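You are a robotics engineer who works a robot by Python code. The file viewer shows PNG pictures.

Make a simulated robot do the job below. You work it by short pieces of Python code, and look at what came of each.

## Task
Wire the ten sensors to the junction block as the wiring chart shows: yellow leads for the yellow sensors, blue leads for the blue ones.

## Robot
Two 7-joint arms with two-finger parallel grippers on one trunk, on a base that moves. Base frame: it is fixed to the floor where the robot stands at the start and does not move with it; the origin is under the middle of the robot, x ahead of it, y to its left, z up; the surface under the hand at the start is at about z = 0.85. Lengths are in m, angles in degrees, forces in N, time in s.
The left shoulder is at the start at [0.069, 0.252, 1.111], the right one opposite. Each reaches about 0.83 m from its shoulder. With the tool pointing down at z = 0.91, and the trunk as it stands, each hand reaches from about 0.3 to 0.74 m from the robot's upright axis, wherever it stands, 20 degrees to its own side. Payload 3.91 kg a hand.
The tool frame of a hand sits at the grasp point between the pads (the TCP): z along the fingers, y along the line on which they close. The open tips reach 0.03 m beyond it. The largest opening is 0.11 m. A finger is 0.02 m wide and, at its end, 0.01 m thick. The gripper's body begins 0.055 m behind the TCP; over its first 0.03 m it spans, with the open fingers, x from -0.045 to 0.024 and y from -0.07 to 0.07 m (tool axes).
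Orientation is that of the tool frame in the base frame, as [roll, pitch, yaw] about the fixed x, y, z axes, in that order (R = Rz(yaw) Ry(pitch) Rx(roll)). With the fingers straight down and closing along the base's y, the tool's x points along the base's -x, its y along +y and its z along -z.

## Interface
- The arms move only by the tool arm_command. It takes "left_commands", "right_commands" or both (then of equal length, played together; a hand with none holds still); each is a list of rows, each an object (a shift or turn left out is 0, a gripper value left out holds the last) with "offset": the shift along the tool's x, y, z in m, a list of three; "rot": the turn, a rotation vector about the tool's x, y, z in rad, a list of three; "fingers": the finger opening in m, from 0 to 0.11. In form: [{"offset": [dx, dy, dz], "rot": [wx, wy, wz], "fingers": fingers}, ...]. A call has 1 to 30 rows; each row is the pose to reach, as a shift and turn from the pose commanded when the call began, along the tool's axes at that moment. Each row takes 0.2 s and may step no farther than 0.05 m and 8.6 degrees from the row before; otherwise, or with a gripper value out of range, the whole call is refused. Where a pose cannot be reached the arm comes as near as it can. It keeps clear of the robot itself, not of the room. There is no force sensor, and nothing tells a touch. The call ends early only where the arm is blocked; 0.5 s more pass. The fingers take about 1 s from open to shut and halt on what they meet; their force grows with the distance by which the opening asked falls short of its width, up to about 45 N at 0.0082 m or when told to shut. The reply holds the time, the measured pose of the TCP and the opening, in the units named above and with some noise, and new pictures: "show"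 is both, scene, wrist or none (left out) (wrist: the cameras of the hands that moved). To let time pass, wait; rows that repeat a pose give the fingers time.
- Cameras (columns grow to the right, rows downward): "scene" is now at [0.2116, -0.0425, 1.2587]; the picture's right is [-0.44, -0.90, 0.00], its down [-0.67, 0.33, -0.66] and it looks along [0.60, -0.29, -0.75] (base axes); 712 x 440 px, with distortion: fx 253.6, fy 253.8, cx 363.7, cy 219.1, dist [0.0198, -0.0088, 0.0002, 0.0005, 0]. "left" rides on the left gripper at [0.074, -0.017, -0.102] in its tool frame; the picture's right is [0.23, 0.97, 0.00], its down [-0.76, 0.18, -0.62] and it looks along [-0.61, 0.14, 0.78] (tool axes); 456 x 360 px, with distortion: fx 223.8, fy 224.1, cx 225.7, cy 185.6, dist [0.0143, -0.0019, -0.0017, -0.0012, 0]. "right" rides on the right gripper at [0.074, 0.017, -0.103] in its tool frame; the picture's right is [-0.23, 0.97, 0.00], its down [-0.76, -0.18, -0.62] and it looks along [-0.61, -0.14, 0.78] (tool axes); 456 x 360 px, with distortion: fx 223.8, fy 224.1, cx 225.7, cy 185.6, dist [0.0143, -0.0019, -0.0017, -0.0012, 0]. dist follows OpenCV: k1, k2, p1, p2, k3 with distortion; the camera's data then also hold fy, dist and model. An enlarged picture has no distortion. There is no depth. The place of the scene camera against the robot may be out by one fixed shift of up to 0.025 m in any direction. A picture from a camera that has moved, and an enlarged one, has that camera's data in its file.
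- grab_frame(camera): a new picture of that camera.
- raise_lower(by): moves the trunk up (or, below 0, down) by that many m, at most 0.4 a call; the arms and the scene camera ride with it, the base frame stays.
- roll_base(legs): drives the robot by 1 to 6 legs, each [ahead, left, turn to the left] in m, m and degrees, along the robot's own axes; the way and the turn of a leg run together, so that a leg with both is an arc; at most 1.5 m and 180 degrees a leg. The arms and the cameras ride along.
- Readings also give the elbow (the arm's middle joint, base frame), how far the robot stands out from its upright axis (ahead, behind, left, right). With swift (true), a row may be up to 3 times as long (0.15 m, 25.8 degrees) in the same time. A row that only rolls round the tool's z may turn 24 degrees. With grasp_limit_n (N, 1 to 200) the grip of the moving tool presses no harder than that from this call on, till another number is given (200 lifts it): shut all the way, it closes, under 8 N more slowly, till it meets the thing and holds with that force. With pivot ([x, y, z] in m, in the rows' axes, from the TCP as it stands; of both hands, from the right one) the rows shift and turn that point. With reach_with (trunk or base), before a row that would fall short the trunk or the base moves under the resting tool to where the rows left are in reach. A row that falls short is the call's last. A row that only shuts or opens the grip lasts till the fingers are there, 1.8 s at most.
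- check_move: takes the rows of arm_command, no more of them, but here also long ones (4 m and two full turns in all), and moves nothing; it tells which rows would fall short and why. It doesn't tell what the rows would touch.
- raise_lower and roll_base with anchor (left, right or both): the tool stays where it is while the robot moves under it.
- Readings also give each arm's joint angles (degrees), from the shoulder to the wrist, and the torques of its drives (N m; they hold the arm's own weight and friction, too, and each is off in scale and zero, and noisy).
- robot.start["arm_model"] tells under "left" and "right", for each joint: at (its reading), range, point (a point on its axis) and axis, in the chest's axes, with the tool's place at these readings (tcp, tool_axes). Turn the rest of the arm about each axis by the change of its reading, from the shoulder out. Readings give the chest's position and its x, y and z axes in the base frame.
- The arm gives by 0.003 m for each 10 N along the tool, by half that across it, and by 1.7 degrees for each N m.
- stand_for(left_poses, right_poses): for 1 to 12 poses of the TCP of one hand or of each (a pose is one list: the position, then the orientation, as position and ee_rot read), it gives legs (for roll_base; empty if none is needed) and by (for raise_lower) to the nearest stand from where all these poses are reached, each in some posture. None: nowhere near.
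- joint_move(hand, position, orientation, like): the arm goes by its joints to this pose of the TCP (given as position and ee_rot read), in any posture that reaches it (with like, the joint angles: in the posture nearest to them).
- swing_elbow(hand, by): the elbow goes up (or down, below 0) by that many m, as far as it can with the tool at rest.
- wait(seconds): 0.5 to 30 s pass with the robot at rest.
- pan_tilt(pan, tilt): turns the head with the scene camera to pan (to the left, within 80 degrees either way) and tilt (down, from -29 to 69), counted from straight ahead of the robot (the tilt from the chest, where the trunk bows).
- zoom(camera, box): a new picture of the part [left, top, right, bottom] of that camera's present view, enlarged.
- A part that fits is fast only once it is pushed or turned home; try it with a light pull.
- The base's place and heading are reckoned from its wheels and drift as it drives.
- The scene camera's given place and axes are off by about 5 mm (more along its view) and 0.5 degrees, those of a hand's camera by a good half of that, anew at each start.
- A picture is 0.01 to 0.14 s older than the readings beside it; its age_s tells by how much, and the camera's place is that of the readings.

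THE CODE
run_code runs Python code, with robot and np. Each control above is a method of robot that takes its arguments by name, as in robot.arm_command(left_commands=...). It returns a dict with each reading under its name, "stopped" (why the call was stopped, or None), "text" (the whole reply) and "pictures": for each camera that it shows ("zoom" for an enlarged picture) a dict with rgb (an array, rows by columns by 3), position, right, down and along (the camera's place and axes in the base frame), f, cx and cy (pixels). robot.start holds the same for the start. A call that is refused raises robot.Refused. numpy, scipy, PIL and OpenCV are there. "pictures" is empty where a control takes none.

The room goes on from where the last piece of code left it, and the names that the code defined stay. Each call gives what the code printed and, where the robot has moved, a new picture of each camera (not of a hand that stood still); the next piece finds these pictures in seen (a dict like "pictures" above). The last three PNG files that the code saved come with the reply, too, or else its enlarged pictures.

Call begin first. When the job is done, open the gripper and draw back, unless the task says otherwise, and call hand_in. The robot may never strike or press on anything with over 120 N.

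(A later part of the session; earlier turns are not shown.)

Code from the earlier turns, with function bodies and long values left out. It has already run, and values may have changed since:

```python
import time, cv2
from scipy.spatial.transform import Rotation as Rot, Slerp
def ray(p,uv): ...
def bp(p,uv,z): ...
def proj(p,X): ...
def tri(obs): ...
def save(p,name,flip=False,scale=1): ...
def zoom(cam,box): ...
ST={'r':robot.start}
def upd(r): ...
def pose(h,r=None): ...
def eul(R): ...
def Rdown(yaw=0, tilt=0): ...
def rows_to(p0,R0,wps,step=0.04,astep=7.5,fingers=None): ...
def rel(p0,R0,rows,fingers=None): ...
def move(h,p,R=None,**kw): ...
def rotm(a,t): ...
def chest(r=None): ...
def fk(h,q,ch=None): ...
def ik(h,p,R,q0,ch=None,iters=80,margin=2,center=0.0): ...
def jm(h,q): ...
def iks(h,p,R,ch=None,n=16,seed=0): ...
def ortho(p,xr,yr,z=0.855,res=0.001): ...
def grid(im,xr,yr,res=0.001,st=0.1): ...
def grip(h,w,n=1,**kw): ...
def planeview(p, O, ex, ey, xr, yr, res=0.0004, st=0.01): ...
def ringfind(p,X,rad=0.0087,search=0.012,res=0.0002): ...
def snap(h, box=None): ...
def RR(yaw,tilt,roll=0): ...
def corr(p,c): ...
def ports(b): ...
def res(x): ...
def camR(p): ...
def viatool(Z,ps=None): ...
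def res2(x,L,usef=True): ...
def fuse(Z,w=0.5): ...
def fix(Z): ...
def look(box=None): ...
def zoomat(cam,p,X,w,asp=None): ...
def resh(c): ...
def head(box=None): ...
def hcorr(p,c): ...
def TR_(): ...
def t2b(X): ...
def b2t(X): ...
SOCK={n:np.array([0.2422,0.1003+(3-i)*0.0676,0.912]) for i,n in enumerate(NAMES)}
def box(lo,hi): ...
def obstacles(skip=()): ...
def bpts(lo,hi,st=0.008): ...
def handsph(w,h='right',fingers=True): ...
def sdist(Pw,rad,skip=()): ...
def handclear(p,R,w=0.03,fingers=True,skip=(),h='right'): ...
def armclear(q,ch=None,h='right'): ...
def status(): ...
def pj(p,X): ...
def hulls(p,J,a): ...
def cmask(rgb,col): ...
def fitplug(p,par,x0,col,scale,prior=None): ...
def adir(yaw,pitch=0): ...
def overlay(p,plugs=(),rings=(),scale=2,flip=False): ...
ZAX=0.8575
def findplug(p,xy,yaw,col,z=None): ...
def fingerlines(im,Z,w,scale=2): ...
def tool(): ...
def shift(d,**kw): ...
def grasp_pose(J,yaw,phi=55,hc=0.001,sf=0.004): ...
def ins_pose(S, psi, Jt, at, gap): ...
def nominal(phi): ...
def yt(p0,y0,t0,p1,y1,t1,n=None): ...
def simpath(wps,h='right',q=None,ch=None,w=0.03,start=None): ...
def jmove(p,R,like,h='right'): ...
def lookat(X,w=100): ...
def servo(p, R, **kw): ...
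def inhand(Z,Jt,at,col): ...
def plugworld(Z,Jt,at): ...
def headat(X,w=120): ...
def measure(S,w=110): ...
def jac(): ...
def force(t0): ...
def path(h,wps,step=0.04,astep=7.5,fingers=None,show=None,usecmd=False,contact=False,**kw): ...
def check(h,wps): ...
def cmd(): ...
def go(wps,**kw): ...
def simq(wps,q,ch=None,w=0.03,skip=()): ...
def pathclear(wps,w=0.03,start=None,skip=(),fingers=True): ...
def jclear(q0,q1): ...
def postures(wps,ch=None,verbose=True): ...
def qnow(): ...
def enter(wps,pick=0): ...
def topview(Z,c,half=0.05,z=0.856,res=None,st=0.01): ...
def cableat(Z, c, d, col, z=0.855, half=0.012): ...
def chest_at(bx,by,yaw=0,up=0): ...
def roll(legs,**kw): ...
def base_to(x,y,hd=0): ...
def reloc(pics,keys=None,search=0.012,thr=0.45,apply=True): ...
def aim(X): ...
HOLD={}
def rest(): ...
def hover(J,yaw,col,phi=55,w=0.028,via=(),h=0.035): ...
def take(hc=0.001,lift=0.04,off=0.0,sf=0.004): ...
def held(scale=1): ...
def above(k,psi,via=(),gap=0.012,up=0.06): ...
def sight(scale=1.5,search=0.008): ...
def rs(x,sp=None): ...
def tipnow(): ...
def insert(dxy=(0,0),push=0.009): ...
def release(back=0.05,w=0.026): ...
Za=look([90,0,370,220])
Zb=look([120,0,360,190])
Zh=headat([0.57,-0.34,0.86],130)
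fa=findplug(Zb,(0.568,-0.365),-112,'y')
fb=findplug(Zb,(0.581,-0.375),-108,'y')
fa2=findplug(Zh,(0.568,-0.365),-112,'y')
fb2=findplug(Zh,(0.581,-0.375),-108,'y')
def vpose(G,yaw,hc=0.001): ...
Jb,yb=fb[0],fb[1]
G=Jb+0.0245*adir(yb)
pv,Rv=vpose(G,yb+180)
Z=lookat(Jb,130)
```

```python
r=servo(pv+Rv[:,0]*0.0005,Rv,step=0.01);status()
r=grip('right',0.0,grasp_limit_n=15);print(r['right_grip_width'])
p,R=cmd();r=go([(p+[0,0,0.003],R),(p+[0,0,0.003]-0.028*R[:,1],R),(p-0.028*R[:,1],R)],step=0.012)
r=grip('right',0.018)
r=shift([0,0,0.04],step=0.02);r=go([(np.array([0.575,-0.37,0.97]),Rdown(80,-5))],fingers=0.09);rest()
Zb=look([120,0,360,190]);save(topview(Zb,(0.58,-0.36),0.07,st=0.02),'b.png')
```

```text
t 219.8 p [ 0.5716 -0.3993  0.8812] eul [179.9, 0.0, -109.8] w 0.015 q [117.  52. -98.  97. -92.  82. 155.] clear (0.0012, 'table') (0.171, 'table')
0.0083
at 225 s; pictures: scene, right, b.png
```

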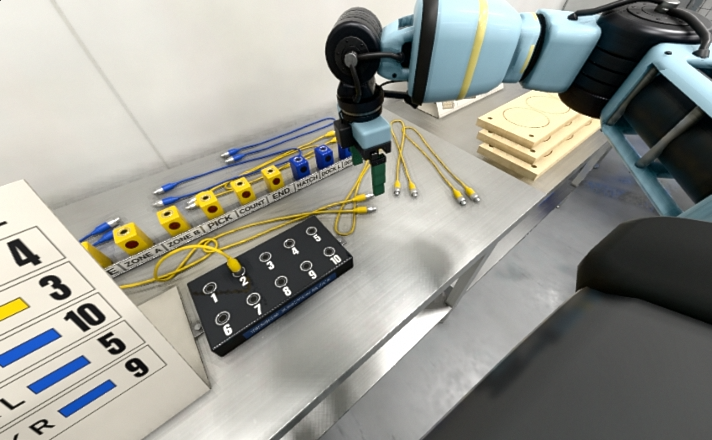

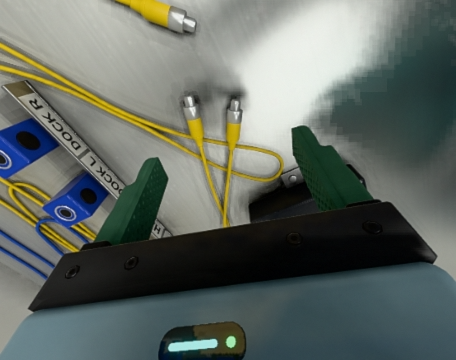

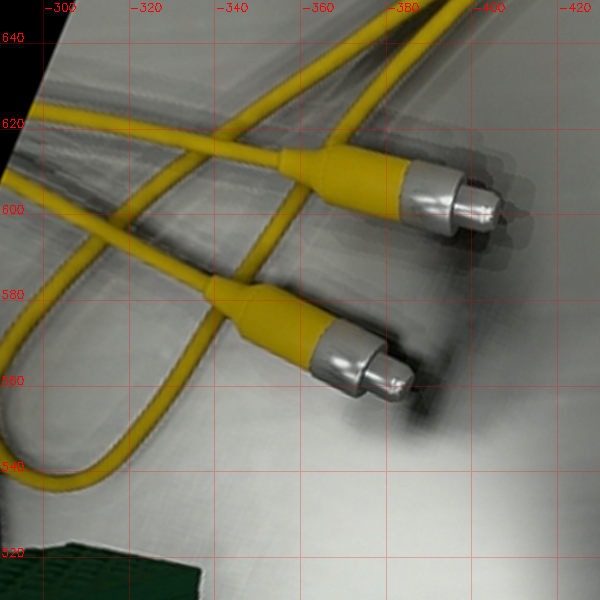

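```python
fa=findplug(Zb,(0.569,-0.365),-114,'y');fb=findplug(Zb,(0.605,-0.385),-100,'y');print(fa,fb)
Ja_t=b2t(fa[0]);Jb_t=b2t(fb[0]);ya=fa[1];yb=fb[1]
shift([0.04,0,0.03]);r=base_to(-0.06,-0.06);aim([0.55,-0.3,0.87]);reloc([headat(t2b(SOCK[5]),260)])
def carry(Jn,yn,lift=0.04,via=()):
    # held plug (any tilt) to a new spot on the table; yaw runs as given
    y0=HOLD['yaw'];phi=HOLD['phi'];p,R=cmd();pf,Rf=tool();err=p-pf
    def P(J,y,dz):
        R=Rdown(y+180,-phi);return (np.array([J[0],J[1],ZAX+dz])-R@HOLD['Jt']+err,R)
    J0=pf+Rf@HOLD['Jt'];n=max(2,int(abs(yn-y0)/25)+1);pts=[J0[:2]]+[np.array(v) for v in via]+[np.array(Jn[:2])]
    L=np.r_[0,np.cumsum([np.linalg.norm(b-a) for a,b in zip(pts,pts[1:])])];ss=np.unique(np.r_[np.linspace(0,1,n+1),L/L[-1]].round(4))
    wp=[P([np.interp(s*L[-1],L,[q[i] for q in pts]) for i in(0,1)],y0+(yn-y0)*s,lift) for s in ss]+[P(Jn,yn,0.012)]
    s=simq(wp,qnow());c=pathclear(wp,0.014);print(s,c)
    if c[0]<0.003 or s['arm'][0]<0.02: raise RuntimeError('too near')
    go(wp,step=0.03);R=wp[-1][1];servo(np.array([Jn[0],Jn[1],ZAX+0.0005])-R@HOLD['Jt'],R,step=0.006)
    HOLD.update(J=np.array([Jn[0],Jn[1],ZAX]),yaw=yn)
def swing(phi=55,w=0.02):
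    J,y=HOLD['J'],HOLD['yaw'];grip('right',w);err=cmd()[0]-tool()[0]
    wp=[]
    for f in np.linspace(HOLD['phi'],phi,6):
        p,R=grasp_pose(J,y,f,hc=0.0025);wp.append((p+err,R))
    s=simq(wp,qnow());c=pathclear(wp,w,skip=('table',));print(s,c)
    if c[0]<0.002 or s['arm'][0]<0.02: raise RuntimeError('too near')
    go(wp,step=0.02,astep=6);rest()
    Z=lookat(J,110);J1,y1,sc=findplug(Z,J,y,HOLD['col']);print('plug',J1,round(y1,1),sc)
    HOLD.update(J=J1,yaw=y1,phi=phi,w=w);return overlay(Z,[(J1,adir(y1))],scale=1)
im=hover(t2b(Ja_t),ya,'y',phi=0,w=0.024)
im2=take(sf=0.006,lift=0.03);save(np.hstack([im,im2]),'a.png');status()
```

```text
(array([ 0.569 , -0.3669,  0.8575]), -117.0685748031605, np.float64(0.42)) (array([ 0.605 , -0.386 ,  0.8575]), -103.41996324895467, np.float64(0.46))
base [-0.0579, -0.0582, 0.1] [0.632, 0.296, 0.545, 0.519]
reloc ['ZONE B', 'PICK', 'COUNT', 'END', 'HATCH', 'DOCK L', 1, 3, 4, 5, 6, 7, 8, 9, 10] shift [0.2 0.2] turn -0.05 rms 0.3
{'q': array([117.,  37., -99.,  67., -87.,  81., 147.]), 'err': 0.0, 'M': array([43., 60., 48., 65., 77., 22., 25.]), 'arm': (0.1616, 'block')} (0.036, 'table') (0.0706, 'block')
plug [ 0.569  -0.3675  0.8575] -117.5 0.44
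pre-grip [ 3.7 -0.6 23.8] [ 1.    -0.003  0.004] 0.43 dz 0.2
width 0.0134
t 235.4 p [ 0.5698 -0.3623  0.9115] eul [179.8, -0.3, -117.3] w 0.0134 q [118.  37. -95.  68. -88.  86. 148.] clear (0.0314, 'table') (0.1902, 'block')
at 235 s; pictures: scene, right, left, a.png
```

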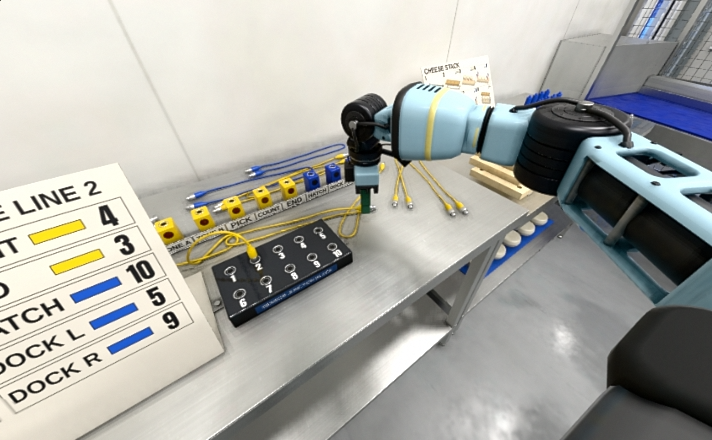

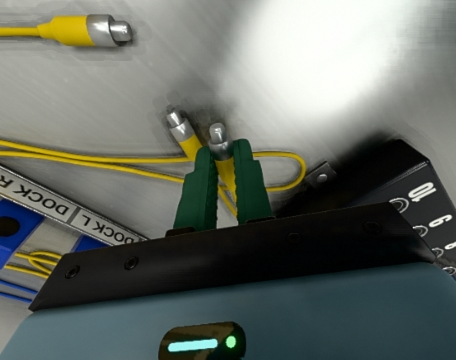

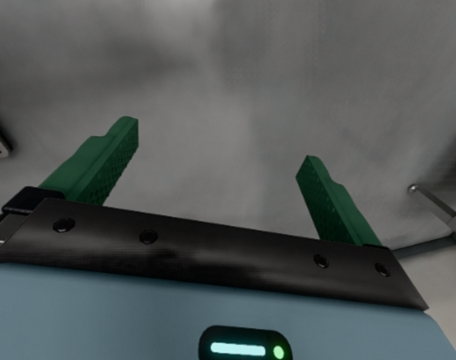

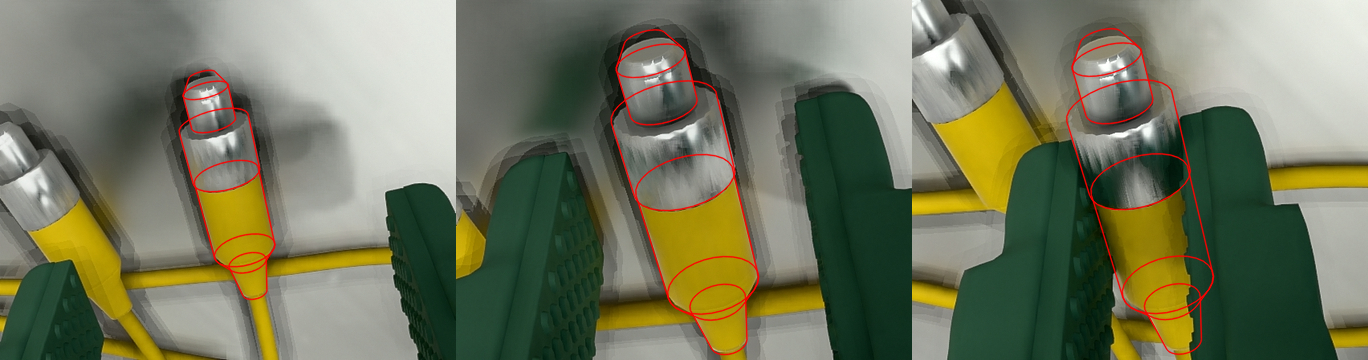

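```python
carry([0.505,-0.385],-22,lift=0.05);status()
im=swing();status()
save(np.hstack([im,look()['rgb']]),'a.png')
```

```text
{'q': array([118.,  50., -97.,  89., -90.,  83.,  60.]), 'err': 0.0, 'M': array([48., 61., 50., 55., 74., 27., 24.]), 'arm': (0.1807, 'block')} (0.0129, 'table')
t 240.4 p [ 0.5012 -0.383   0.8813] eul [180.0, 0.1, -22.0] w 0.0134 q [116.  50. -96.  89. -91.  82.  60.] clear (0.0013, 'table') (0.1708, 'block')
{'q': array([ 119.,   56., -118.,  124., -162.,   80.,  110.]), 'err': 0.0, 'M': array([51., 74., 29., 20.,  2., 32., 62.]), 'arm': (0.087, 'table')} (0.0351, 'block')
plug [ 0.4922 -0.3802  0.8575] -36.8 0.47
t 244.6 p [ 0.4785 -0.3767  0.8787] eul [-179.9, -55.1, -22.0] w 0.0196 q [ 110.   58. -107.  124. -164.   81.  105.] clear (0.0033, 'table') (0.0876, 'table')
at 245 s; pictures: scene, right, a.png
```

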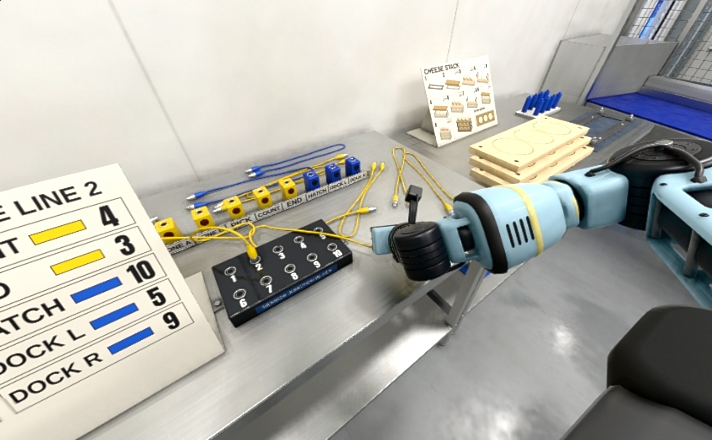

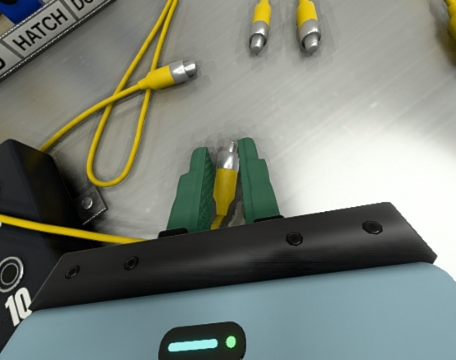

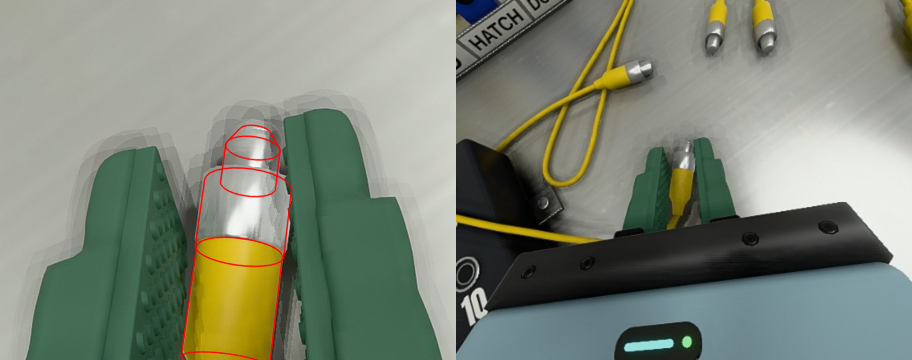

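```python
def refine_s():
    p,R=tool();Z=lookat(p+R@HOLD['Jt'],100);p,R=Z['tool'];m,g=cmask(Z['rgb'],HOLD['col'])
    Jt,at=HOLD['Jt'],HOLD['at'];ct=R.T@(Z['position']-p)-Jt;n=ct-at*(ct@at);n/=np.linalg.norm(n);n2=np.cross(at,n)
    ss=np.arange(-0.012,0.009,0.0001);prof=0
    for th in (-0.3,-0.15,0,0.15,0.3):
        P=p+(Jt+ss[:,None]*at+0.0074*(n*np.cos(th)+n2*np.sin(th)))@R.T;uv=pj(Z,P).astype(np.float32)
        prof=prof+cv2.remap(m,uv[None,:,0],uv[None,:,1],cv2.INTER_LINEAR)[0]/5
    c=np.cumsum(prof-0.5);ds=float(ss[c.argmax()])
    return ds,Z
def take(hc=0.001,lift=0.04,off=0.0,sf=0.004,yaw=None):
    J,col,phi=HOLD['J'],HOLD['col'],HOLD['phi'];y0=HOLD['yaw'];yaw=y0 if yaw is None else yaw
    pg,Rg=grasp_pose(J,yaw,phi,hc,sf);pg=pg+Rg[:,1]*off
    c=handclear(pg,Rg,HOLD['w'],skip=('table',))
    if c[0]<0.0005: raise RuntimeError(str(c))
    pf,Rf=tool()
    if np.hypot(*(pg-pf)[:2])>0.004 or Rot.from_matrix(Rg.T@Rf).magnitude()>0.06: servo(np.r_[pg[:2],pf[2]],Rg,step=0.01)
    servo(pg,Rg,step=0.012)
    if off: go([(cmd()[0]-Rg[:,1]*off,Rg)])
    Z0=lookat(J,100);J1,y1,sc=findplug(Z0,J,y0,col,z=J[2]);p,R=Z0['tool']
    Jt,at=R.T@(J1-p),R.T@adir(y1);print('pre-grip',(Jt*1000).round(1),at.round(3),sc,'dz',round((p-pg)[2]*1000,1))
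    r=grip('right',0.0,grasp_limit_n=200);print('width',r['right_grip_width'])
    if not 0.011<r['right_grip_width']<0.0155: raise RuntimeError('odd width')
    at=at*[1,0,1];HOLD['Jt']=Jt*[1,0,1];HOLD['at']=at/np.linalg.norm(at);HOLD['yaw']=yaw
    shift([0,0,lift],step=0.015);rest()
    ds,Z=refine_s();HOLD['Jt']=HOLD['Jt']+ds*HOLD['at']
    print('ds',round(ds*1000,1),'finger corner at s',round(1000*(np.array([0.01,0,0.03])-HOLD['Jt'])@HOLD['at'],1))
    return np.hstack([overlay(Z0,[(J1,adir(y1))],scale=1),overlay(Z,[plugworld(Z,HOLD['Jt'],HOLD['at'])],scale=1)])
grip('right',0.026);HOLD['w']=0.026
im=take(yaw=-23);save(im,'a.png');status()
```

```text
pre-grip [-9.6 -0.5 22.4] [0.468 0.569 0.676] 0.41 dz 1.7
width 0.0133
ds -3.9 finger corner at s 21.3
t 253.3 p [ 0.4688 -0.3676  0.9157] eul [179.6, -54.7, -22.9] w 0.0132 q [ 113.   59. -104.  129. -158.   87.  103.] clear (0.0401, 'table') (0.1252, 'table')
at 254 s; pictures: scene, right, a.png
```

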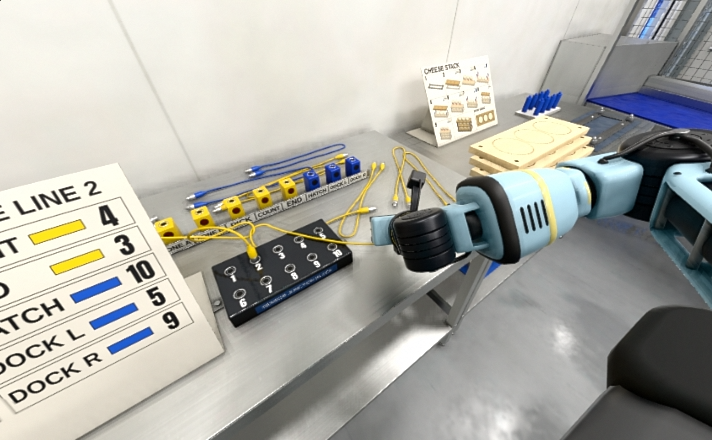

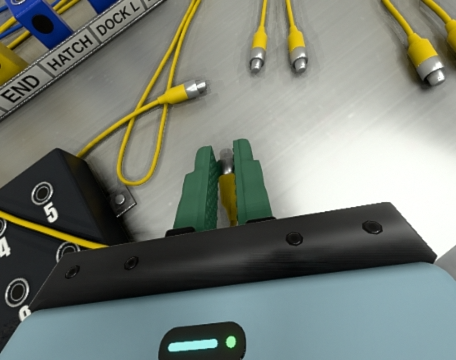

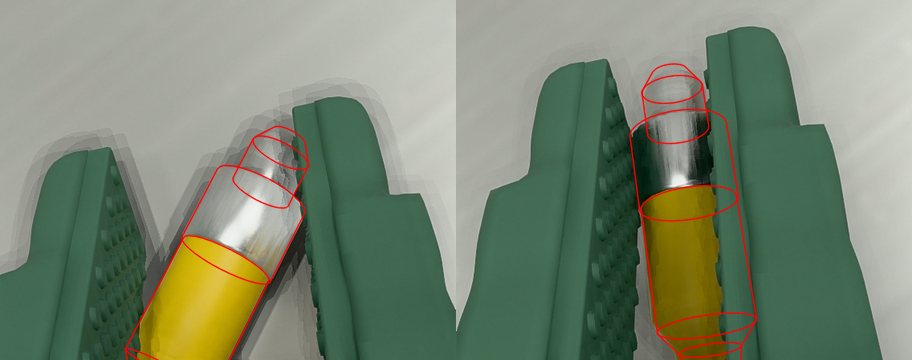

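```python
p,R=cmd();t0=np.array(ST['r']['right_joint torques'])
for d in ([0,-0.05,0],[0,-0.1,0]):
    go([(p+d,R)],step=0.02);rest();print(force(t0).round(1),qnow().round())
save(headat([0.58,-0.22,0.87],260),'a.png')
```

```text
[-0.3  0.4  1.3] [ 114.   67. -105.  128. -159.   79.   99.]
[-0.4  0.2  2.1] [ 114.   75. -105.  126. -159.   71.   94.]
at 260 s; pictures: scene, right, a.png
```

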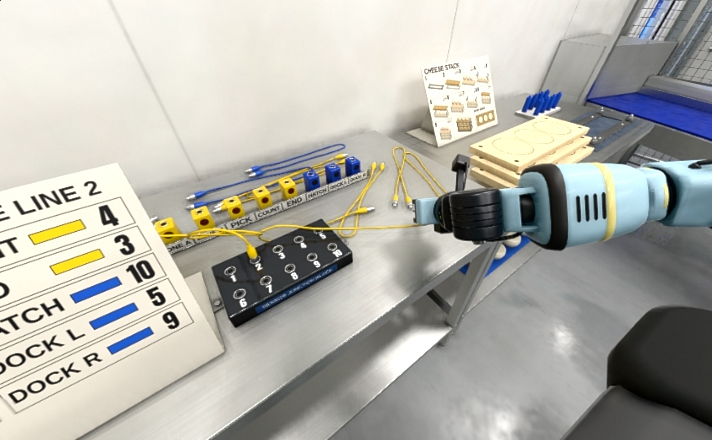

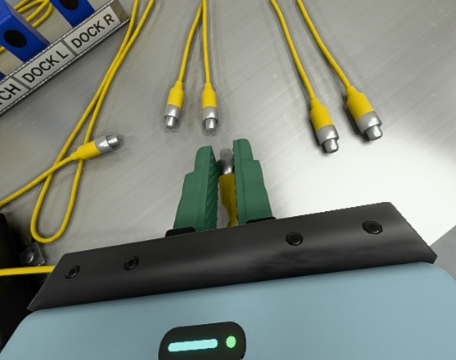

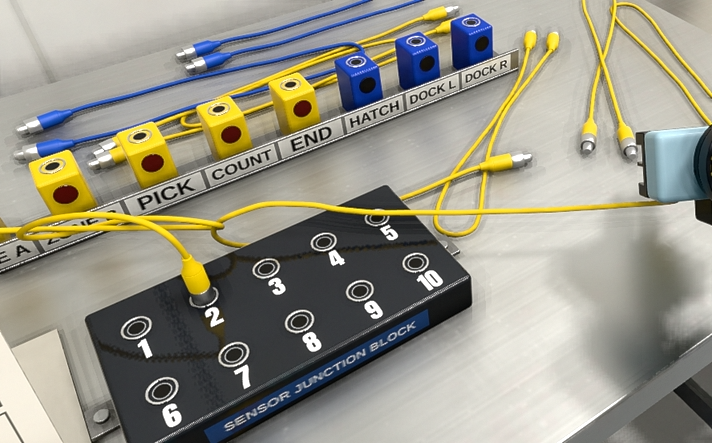

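```python
def setdown(Jn,yn=None):
    p,R=cmd();pf,Rf=tool();err=p-pf
    tgt=np.array([Jn[0],Jn[1],ZAX+0.0003])-R@HOLD['Jt']
    go([(np.r_[(tgt+err)[:2],p[2]],R),(tgt+err+[0,0,0.012],R)],step=0.02);servo(tgt,R,step=0.006)
    HOLD['J']=np.array([Jn[0],Jn[1],ZAX])
def refit(w=110):
    rest();Z=lookat(HOLD['J'],w);J1,y1,sc=findplug(Z,HOLD['J'],HOLD['yaw'],HOLD['col']);p,R=Z['tool']
    print('plug',J1,round(y1,1),sc,'corner at s',round(1000*(p+R@np.array([0.01,0,0.03])-J1)@adir(y1),1))
    HOLD.update(J=J1,yaw=y1);return overlay(Z,[(J1,adir(y1))],scale=1)
setdown([0.485,-0.452]);grip('right',0.019);HOLD['w']=0.019
im=refit();p,R=cmd()
go([(p-0.017*adir(-23)+[0,0,0.001],R)],step=0.006)
im2=refit();save(np.hstack([im,im2,look()['rgb']]),'a.png');status()
```

```text
plug [ 0.4844 -0.4492  0.8575] -51.3 0.46 corner at s 20.2
plug [ 0.4663 -0.4388  0.8575] -64.1 0.25 corner at s 22.5
t 273.4 p [ 0.4591 -0.4406  0.8799] eul [179.6, -54.9, -22.7] w 0.0224 q [ 142.   60. -146.  127. -164.   70.  119.] clear (0.0044, 'table') (0.0914, 'table')
at 274 s; pictures: scene, right, a.png
```

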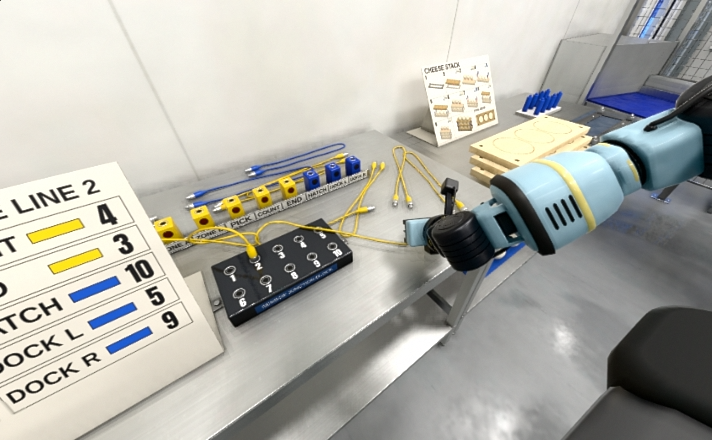

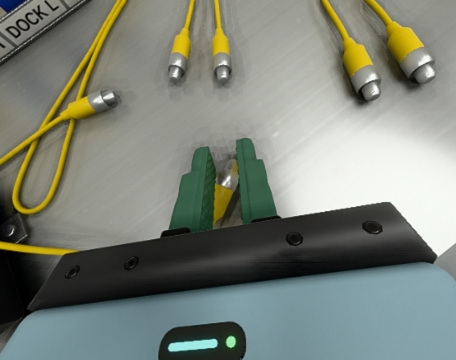

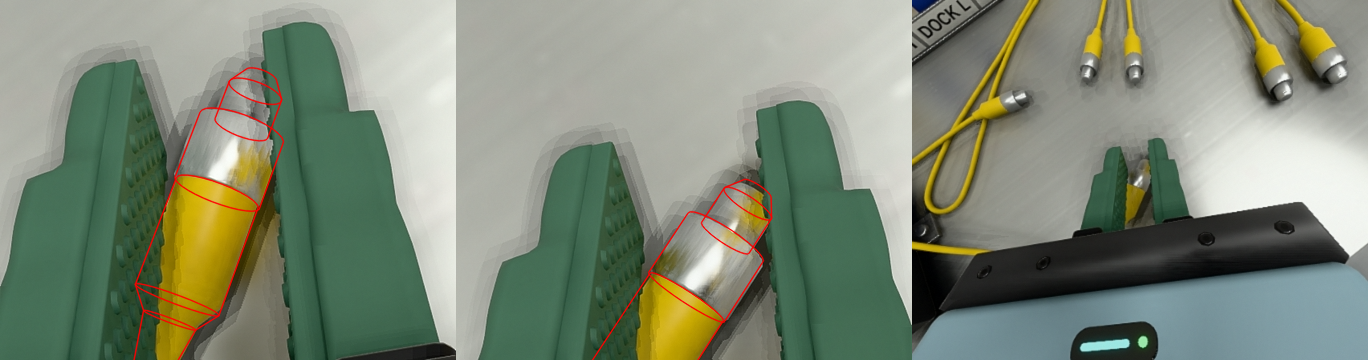

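```python
grip('right',0.06);shift([0,0,0.07],step=0.02);rest();status()
Z=look([100,40,340,230]);save(topview(Z,(0.47,-0.42),0.07,st=0.02),'a.png')
def stands(wps,cands,top=2):
    for b in cands:
        out=postures(wps,chest_at(*b),verbose=False)
        print(b,[(s['q0'].round().astype(int).tolist(),s['q'].astype(int).tolist(),s['err'],s['M'].astype(int).tolist(),s['arm'][0],round(s['score'])) for s in out[:top]])
pg,Rg=grasp_pose([0.465,-0.44,ZAX],-95)
pi,Ri=ins_pose(t2b(SOCK[1]),20,*nominal(55),0)
w=[(pg+[0,0,0.15],Rg),(pg,Rg),(pg+[0,0,0.12],Rg)]+yt(pg+[0,0,0.12],85,-55,pi+[0,0,0.08],20,35)+[(pi,Ri)]
stands(w,[(-0.1,0.0),(-0.15,-0.1),(-0.1,0.1)])
```

```text
t 276.5 p [ 0.4598 -0.4392  0.9494] eul [179.9, -55.0, -22.9] w 0.0598 q [ 141.   69. -130.  131. -154.   74.  102.] clear (0.074, 'table') (0.1601, 'table')
(-0.1, 0.0) [([145, 35, -128, 85, 75, -111, -47], [124, 25, -100, 94, 64, -60, 59], 0.0, [29, 48, 19, 50, 58, 4, 113], 0.0494, 14), ([145, 35, -128, 85, -105, 111, 133], [158, 15, -145, 78, -35, 56, 170], 0.0187, [12, 38, 2, 59, 52, 4, 2], 0.0494, -36)]
(-0.15, -0.1) [([140, 16, -128, 66, 83, -111, -48], [124, 4, -102, 68, 72, -57, 52], 0.0, [34, 27, 19, 38, 58, 4, 120], 0.0494, 14), ([90, -19, 14, 66, 94, 109, 61], [98, -21, 24, 51, 100, 113, 79], 0.0159, [72, 2, 123, 49, 63, 2, 93], 0.0376, -22)]
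(-0.1, 0.1) [([140, 48, -120, 82, 60, -110, -60], [121, 40, -96, 100, 65, -59, 48], 0.0, [34, 62, 27, 44, 63, 5, 114], 0.0494, 15), ([141, 47, -122, 82, -119, 109, 121], [160, 28, -145, 83, -42, 52, 170], 0.0202, [10, 51, 2, 61, 41, 5, 2], 0.0494, -39)]
at 276 s; pictures: scene, right, a.png
```

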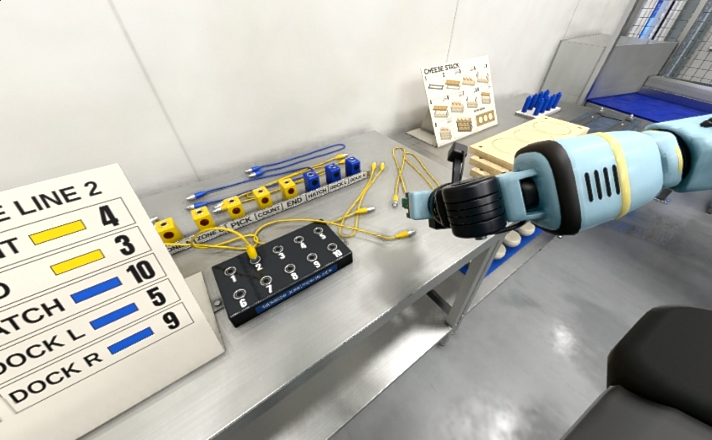

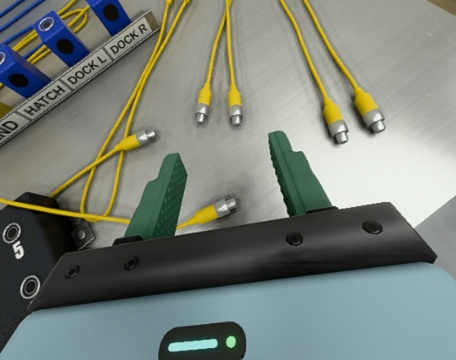

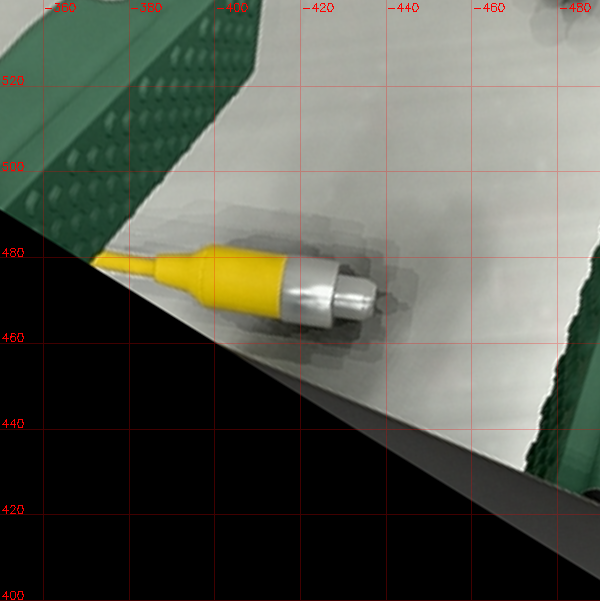

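```python
J,y,sc=findplug(Z,(0.473,-0.416),-99,'y');print(J,y,sc);Jt_=b2t(J)
go([(np.array([0.48,-0.5,1.1]),Rdown(157,-35))])
base_to(-0.07,0.06);aim([0.55,-0.25,0.87]);reloc([headat(t2b(SOCK[5]),260)]);status()
J=t2b(Jt_)
for phi in (45,50):
    pg,Rg=grasp_pose(J,y,phi)
    pi,Ri=ins_pose(t2b(SOCK[1]),20,*nominal(phi),0)
    w=[(np.array([0.48,-0.42,1.1]),Rdown(y+200,-15)),(pg+[0,0,0.09],Rg),(pg,Rg),(pg+[0,0,0.1],Rg)]+yt(pg+[0,0,0.1],y+180,-phi,pi+[0,0,0.08],20,90-phi)+[(pi,Ri)]
    print(phi,handclear(pg,Rg,0.026,skip=('table',)));out=postures(w)
    print(simq(w[1:3],out[0]['q0']),jclear(qnow(),out[0]['q0']))
```

```text
[ 0.4725 -0.4169  0.8575] -98.6198772468094 0.53
base [-0.0658, 0.055, -0.0] [0.576, 0.296, 0.545, 0.63]
reloc ['ZONE B', 'PICK', 'COUNT', 'END', 'HATCH', 'DOCK L', 'DOCK R', 1, 3, 4, 5, 6, 7, 8, 9, 10] shift [ 0.1 -0.4] turn 0.02 rms 0.32
t 281.2 p [ 0.4692 -0.3837  1.0986] eul [-179.6, -34.9, -23.3] w 0.0598 q [ 151.   72. -106.  109. -105.   83.   60.] clear (0.201, 'block') (0.321, 'table')
45 (0.0379, 'block')
[ 145.   57. -102.   80.   87. -105.  -83.] -> [115.  40. -96. 111.  44. -59.  66.] 0.0 [27. 63. 28. 32. 64.  7. 99.] (0.0776, 'block') 17
[ 145.   57. -103.   80.  -93.  105.   97.] -> [ 160.   31. -145.   93.  -47.   50.  170.] 0.0137 [10. 54.  2. 51. 51.  7.  2.] (0.0776, 'block') -26
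{'q': array([ 124.,   44., -119.,   84.,   67., -100.,  -40.]), 'err': 0.0, 'M': array([27., 67., 28., 55., 82.,  7., 99.]), 'arm': (0.0776, 'block')} ((0.1941, 'block'), (0.321, 'table'))
50 (0.0283, 'block')
[ 145.   57. -102.   80.   87. -105.  -83.] -> [117.  38. -97. 109.  52. -60.  62.] 0.0 [27. 61. 26. 35. 63.  5. 97.] (0.0641, 'block') 15
[ 145.   57. -103.   80.  -93.  105.   97.] -> [ 159.   28. -145.   89.  -46.   55.  170.] 0.0117 [11. 51.  2. 55. 50.  5.  2.] (0.0641, 'block') -22
{'q': array([ 124.,   42., -121.,   83.,   66., -102.,  -38.]), 'err': 0.0, 'M': array([27., 65., 26., 55., 82.,  5., 97.]), 'arm': (0.0641, 'block')} ((0.1941, 'block'), (0.321, 'table'))
at 281 s; pictures: scene, right, left, 540_zoom.png
```

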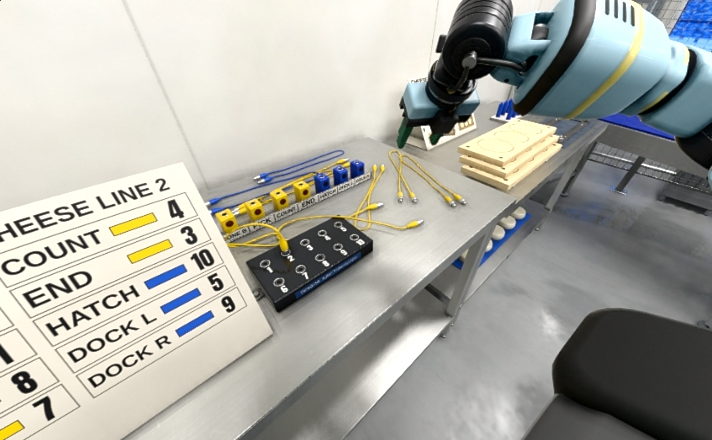

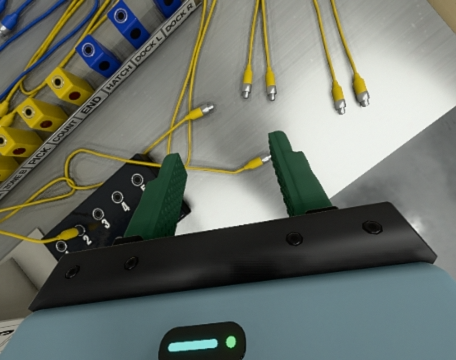

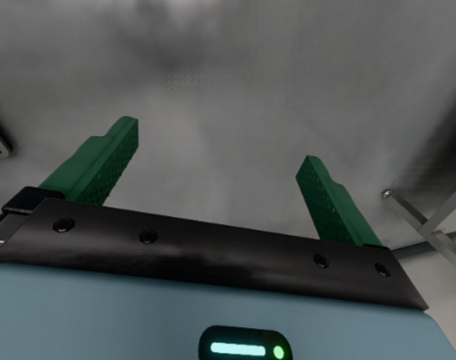

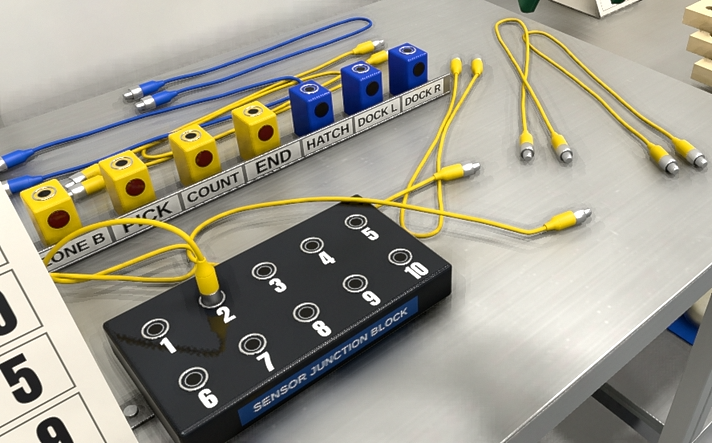

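```python
pg,Rg=grasp_pose(J,y,45)
enter([(np.array([0.48,-0.42,1.1]),Rdown(y+200,-15)),(pg+[0,0,0.09],Rg),(pg,Rg),(pg+[0,0,0.1],Rg),(pg+[0,0,0.15],Rdown(40,0)),(pg+[0,0,0.15],Rdown(20,30))])
im=hover(J,y,'y',phi=45,w=0.026)
im2=take();save(np.hstack([im,im2]),'a.png');status()
```

```text
[ 145.   57. -102.   80.   87. -105.  -83.] -> [130.  78. -92. 100.  93. -69.   3.] 0.0 [27. 67. 28. 44. 66.  7. 99.] (0.0776, 'block') 17
[ 145.   57. -103.   80.  -93.  105.   97.] -> [ 168.   71. -141.   94.  -69.   57.  170.] 0.0236 [ 2. 67.  5. 50. 51.  7.  2.] (0.0776, 'block') -46
joint path ((0.1941, 'block'), (0.321, 'table'))
[ 142.   57.  -98.   80.   85. -107.  -83.]
{'q': array([ 124.,   44., -118.,   85.,   67., -101.,  -40.]), 'err': 0.0, 'M': array([30., 67., 29., 55., 84.,  6., 99.]), 'arm': (0.0776, 'block')} (0.036, 'table') (0.0379, 'block')
plug [ 0.4715 -0.4166  0.8575] -98.0 0.54
pre-grip [ 1.3 -0.3 32.2] [0.706 0.008 0.708] 0.53 dz 0.1
width 0.0133
ds -0.0 finger corner at s 4.6
t 293.5 p [ 0.475  -0.3929  0.9185] eul [179.9, -45.1, -98.0] w 0.0133 q [ 127.   46. -117.   87.   67. -104.  -42.] clear (0.0402, 'table') (0.1169, 'block')
at 293 s; pictures: scene, right, a.png
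```

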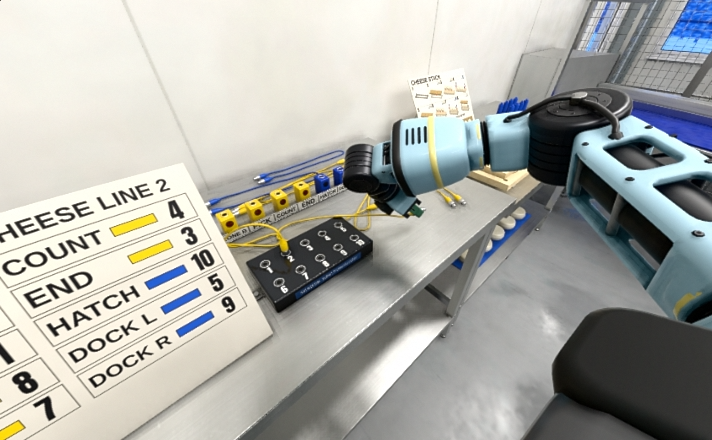

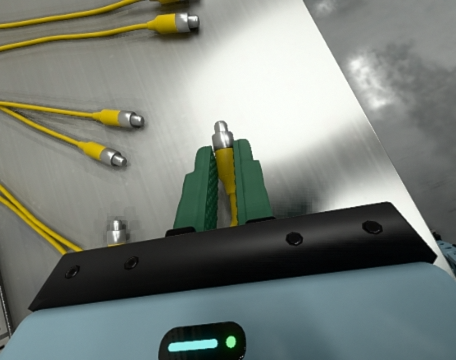

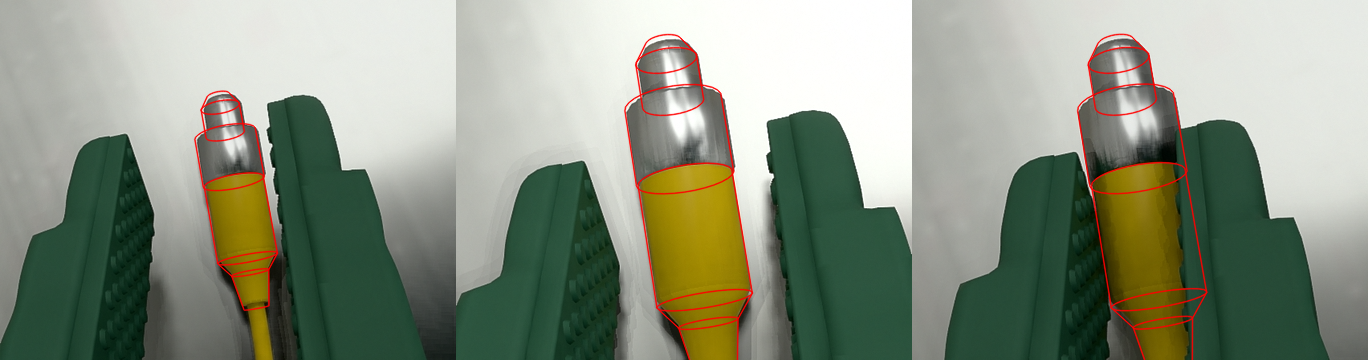

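```python
p,R=cmd()
wp=yt(p+[0,0,0.0],82,-45,[0.5,-0.3,1.05],85,0)+[(np.array([0.5,-0.2,1.1]),Rdown(88,42))]
print(simq(wp,qnow()),pathclear(wp,0.014))
go(wp)
base_to(0.13,0.02);aim([0.68,-0.05,0.92]);reloc([headat(t2b(SOCK['COUNT']),300)]);status()
im=above('ZONE A',90,via=[(np.array([0.72,-0.08,1.08]),Rdown(90,45))]);save(im,'a.png')
```

```text
{'q': array([125.,  52., -80.,  80., 127., -83., -57.]), 'err': 0.0, 'M': array([ 34.,  70.,  34.,  56.,  37.,  12., 115.]), 'arm': (0.1555, 'block')} (0.0544, 'table')
base [0.1263, 0.0233, -0.2] [0.625, 0.295, 0.545, 0.566]
reloc ['ZONE B', 'PICK', 'COUNT', 'END', 'HATCH', 'DOCK L', 'DOCK R', 3, 4, 5] shift [-0.6  1.2] turn -0.05 rms 0.45
t 300.8 p [ 0.6929 -0.2362  1.1007] eul [179.9, 42.1, -92.1] w 0.0133 q [126.  52. -81.  80. 128. -83. -57.] clear (0.1589, 'END') (0.2234, 'table')
{'q': array([106.,  24., -80.,  77., 109., -59., -46.]), 'err': 0.0, 'M': array([ 46.,  47.,  67.,  63.,  37.,  35., 118.]), 'arm': (0.1102, 'PICK')} (0.0294, 'ZONE A') (0.0336, 'ZONE B')
t 305.7 p [0.7124 0.024  0.9711] eul [179.9, 45.1, -90.1] w 0.0133 q [114.  24. -86.  78. 116. -56. -46.] clear (0.0298, 'ZONE A') (0.1311, 'chart')
ring [ 0.6 -1.1  0. ] 0.58 tip-ring mm [-2.   2.  11.7] tilt [-0.1  0.2]
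at 306 s; pictures: scene, right, left, a.png
```

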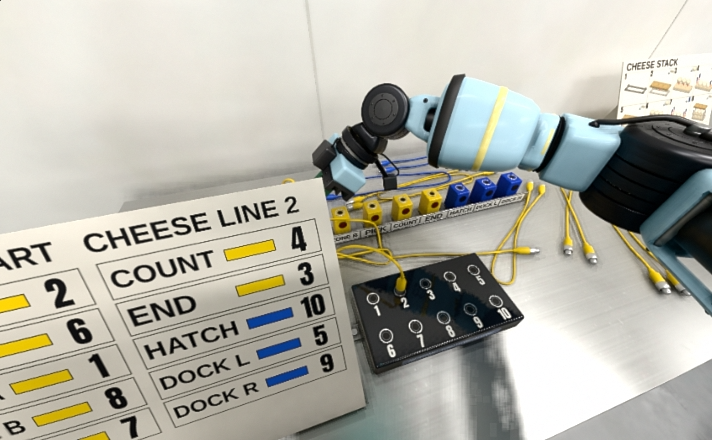

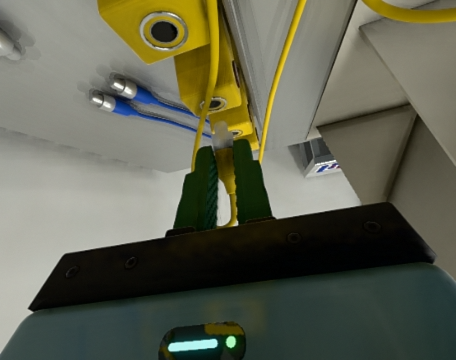

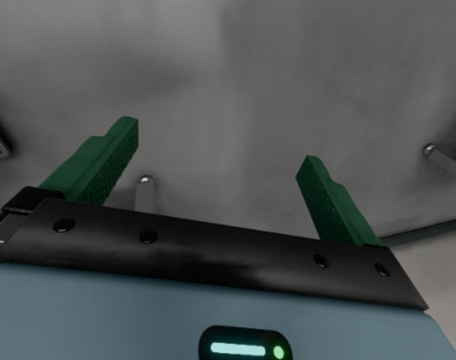

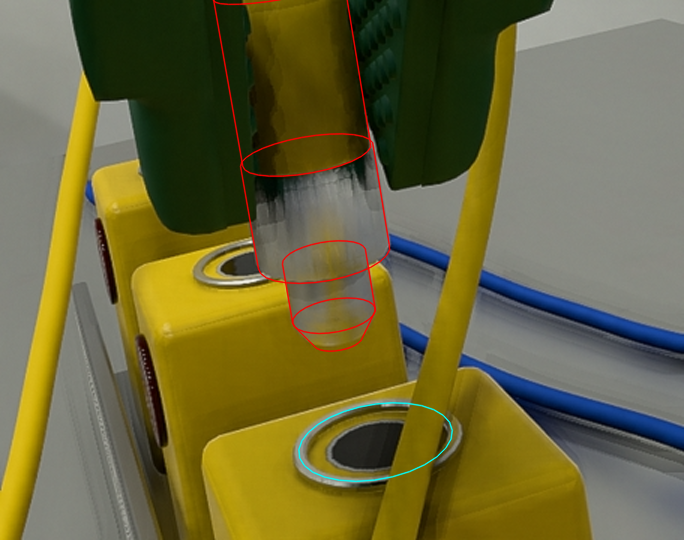

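```python
p,R=cmd()
wp=[(p+[0,-0.02,0.1],R),(p+[-0.04,-0.03,0.1],Rdown(118,45)),(p+[-0.04,-0.02,0.02],Rdown(118,45))]
print(simq(wp,qnow()),pathclear(wp,0.014))
go(wp,step=0.025);rest();F=look()
im=above('ZONE A',115,up=0.015);save(np.hstack([F['rgb'][::-1,::-1],look()['rgb'][::-1,::-1]]),'b.png');save(im,'a.png')
```

```text
{'q': array([109.,  20., -74.,  70., 120., -83., -70.]), 'err': 0.0, 'M': array([ 50.,  43.,  63.,  66.,  39.,  27., 102.]), 'arm': (0.1353, 'block')} (0.0461, 'ZONE A')
{'q': array([108.,  11., -78.,  50., 120., -82., -80.]), 'err': 0.0, 'M': array([57., 34., 67., 48., 40., 31., 92.]), 'arm': (0.0982, 'COUNT')} (0.0294, 'ZONE A') (0.0304, 'ZONE B')
t 311.1 p [0.7215 0.0257 0.9716] eul [-179.9, 44.7, -65.1] w 0.0133 q [113.  12. -82.  52. 125. -82. -78.] clear (0.0302, 'ZONE A') (0.1258, 'COUNT')
ring [ 0.2 -1.3  0. ] 0.76 tip-ring mm [-1.9  1.6 12. ] tilt [ 0.2 -0.2]
at 311 s; pictures: scene, right, b.png, a.png
```

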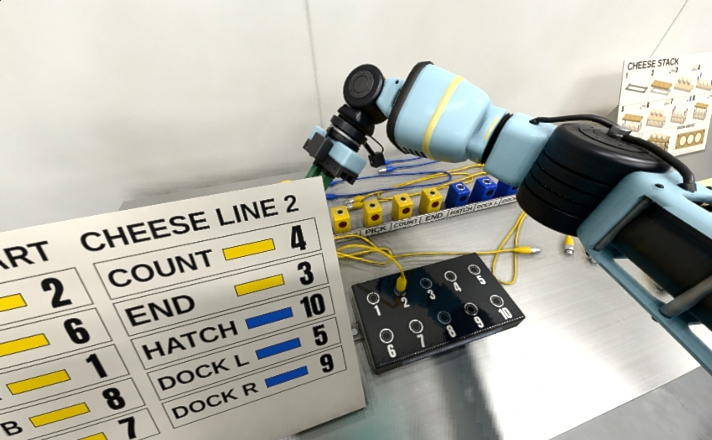

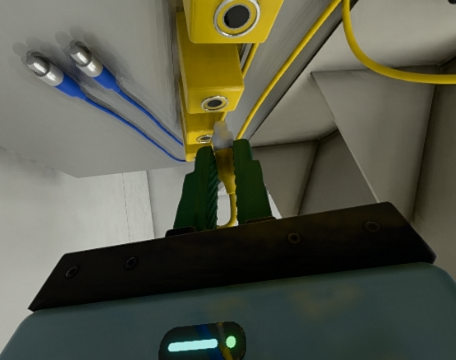

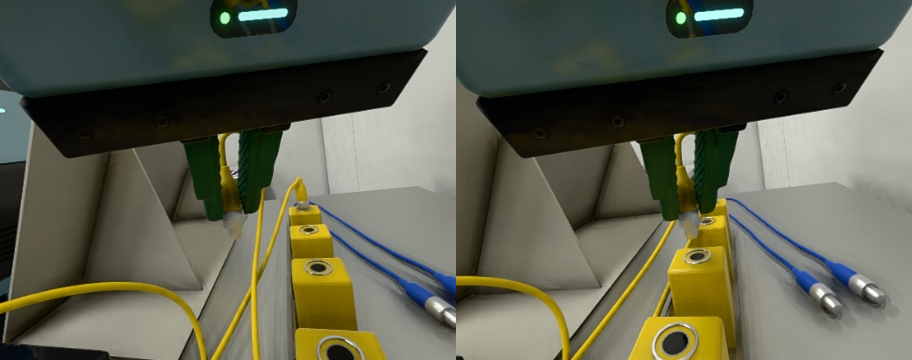

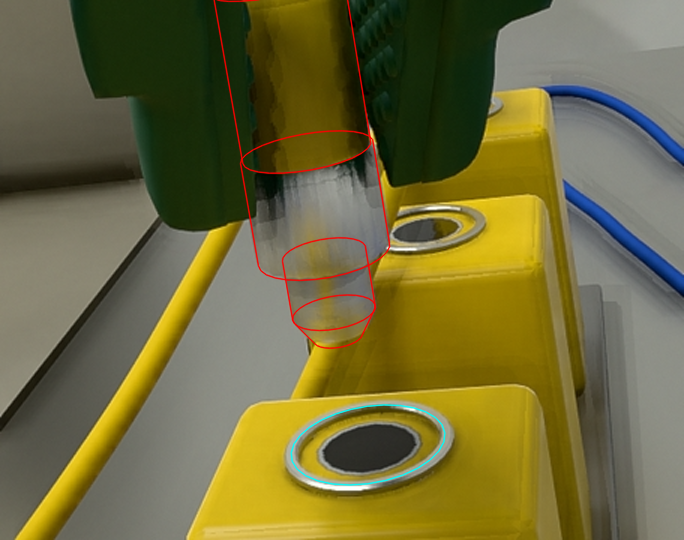

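```python
im1=insert();im2=release();save(np.hstack([im1,im2]),'a.png');status()
p,R=cmd()
go([(p+[0.01,-0.05,0.07],R),(np.array([0.66,-0.3,1.08]),Rdown(90,0))],fingers=0.06);rest()
save(headat([0.63,-0.15,0.88],300),'b.png',scale=1.4)
```

```text
('in', [0.3, 1.0, -4.7], [-1.6, -0.6, 6.5])
('push', [-0.6, 0.6, -11.1], [-2.0, -0.7, 15.8])
('pull', [0.3, 1.0, -10.8], [-3.1, -0.4, -6.6])
seated and fast: True
t 320.0 p [ 0.7399 -0.0085  0.9821] eul [180.0, 45.3, -65.0] w 0.0259 q [114.  12. -80.  45. 126. -87. -82.] clear (0.0262, 'plugZONE A') (0.1329, 'COUNT')
at 323 s; pictures: scene, right, a.png, b.png
```

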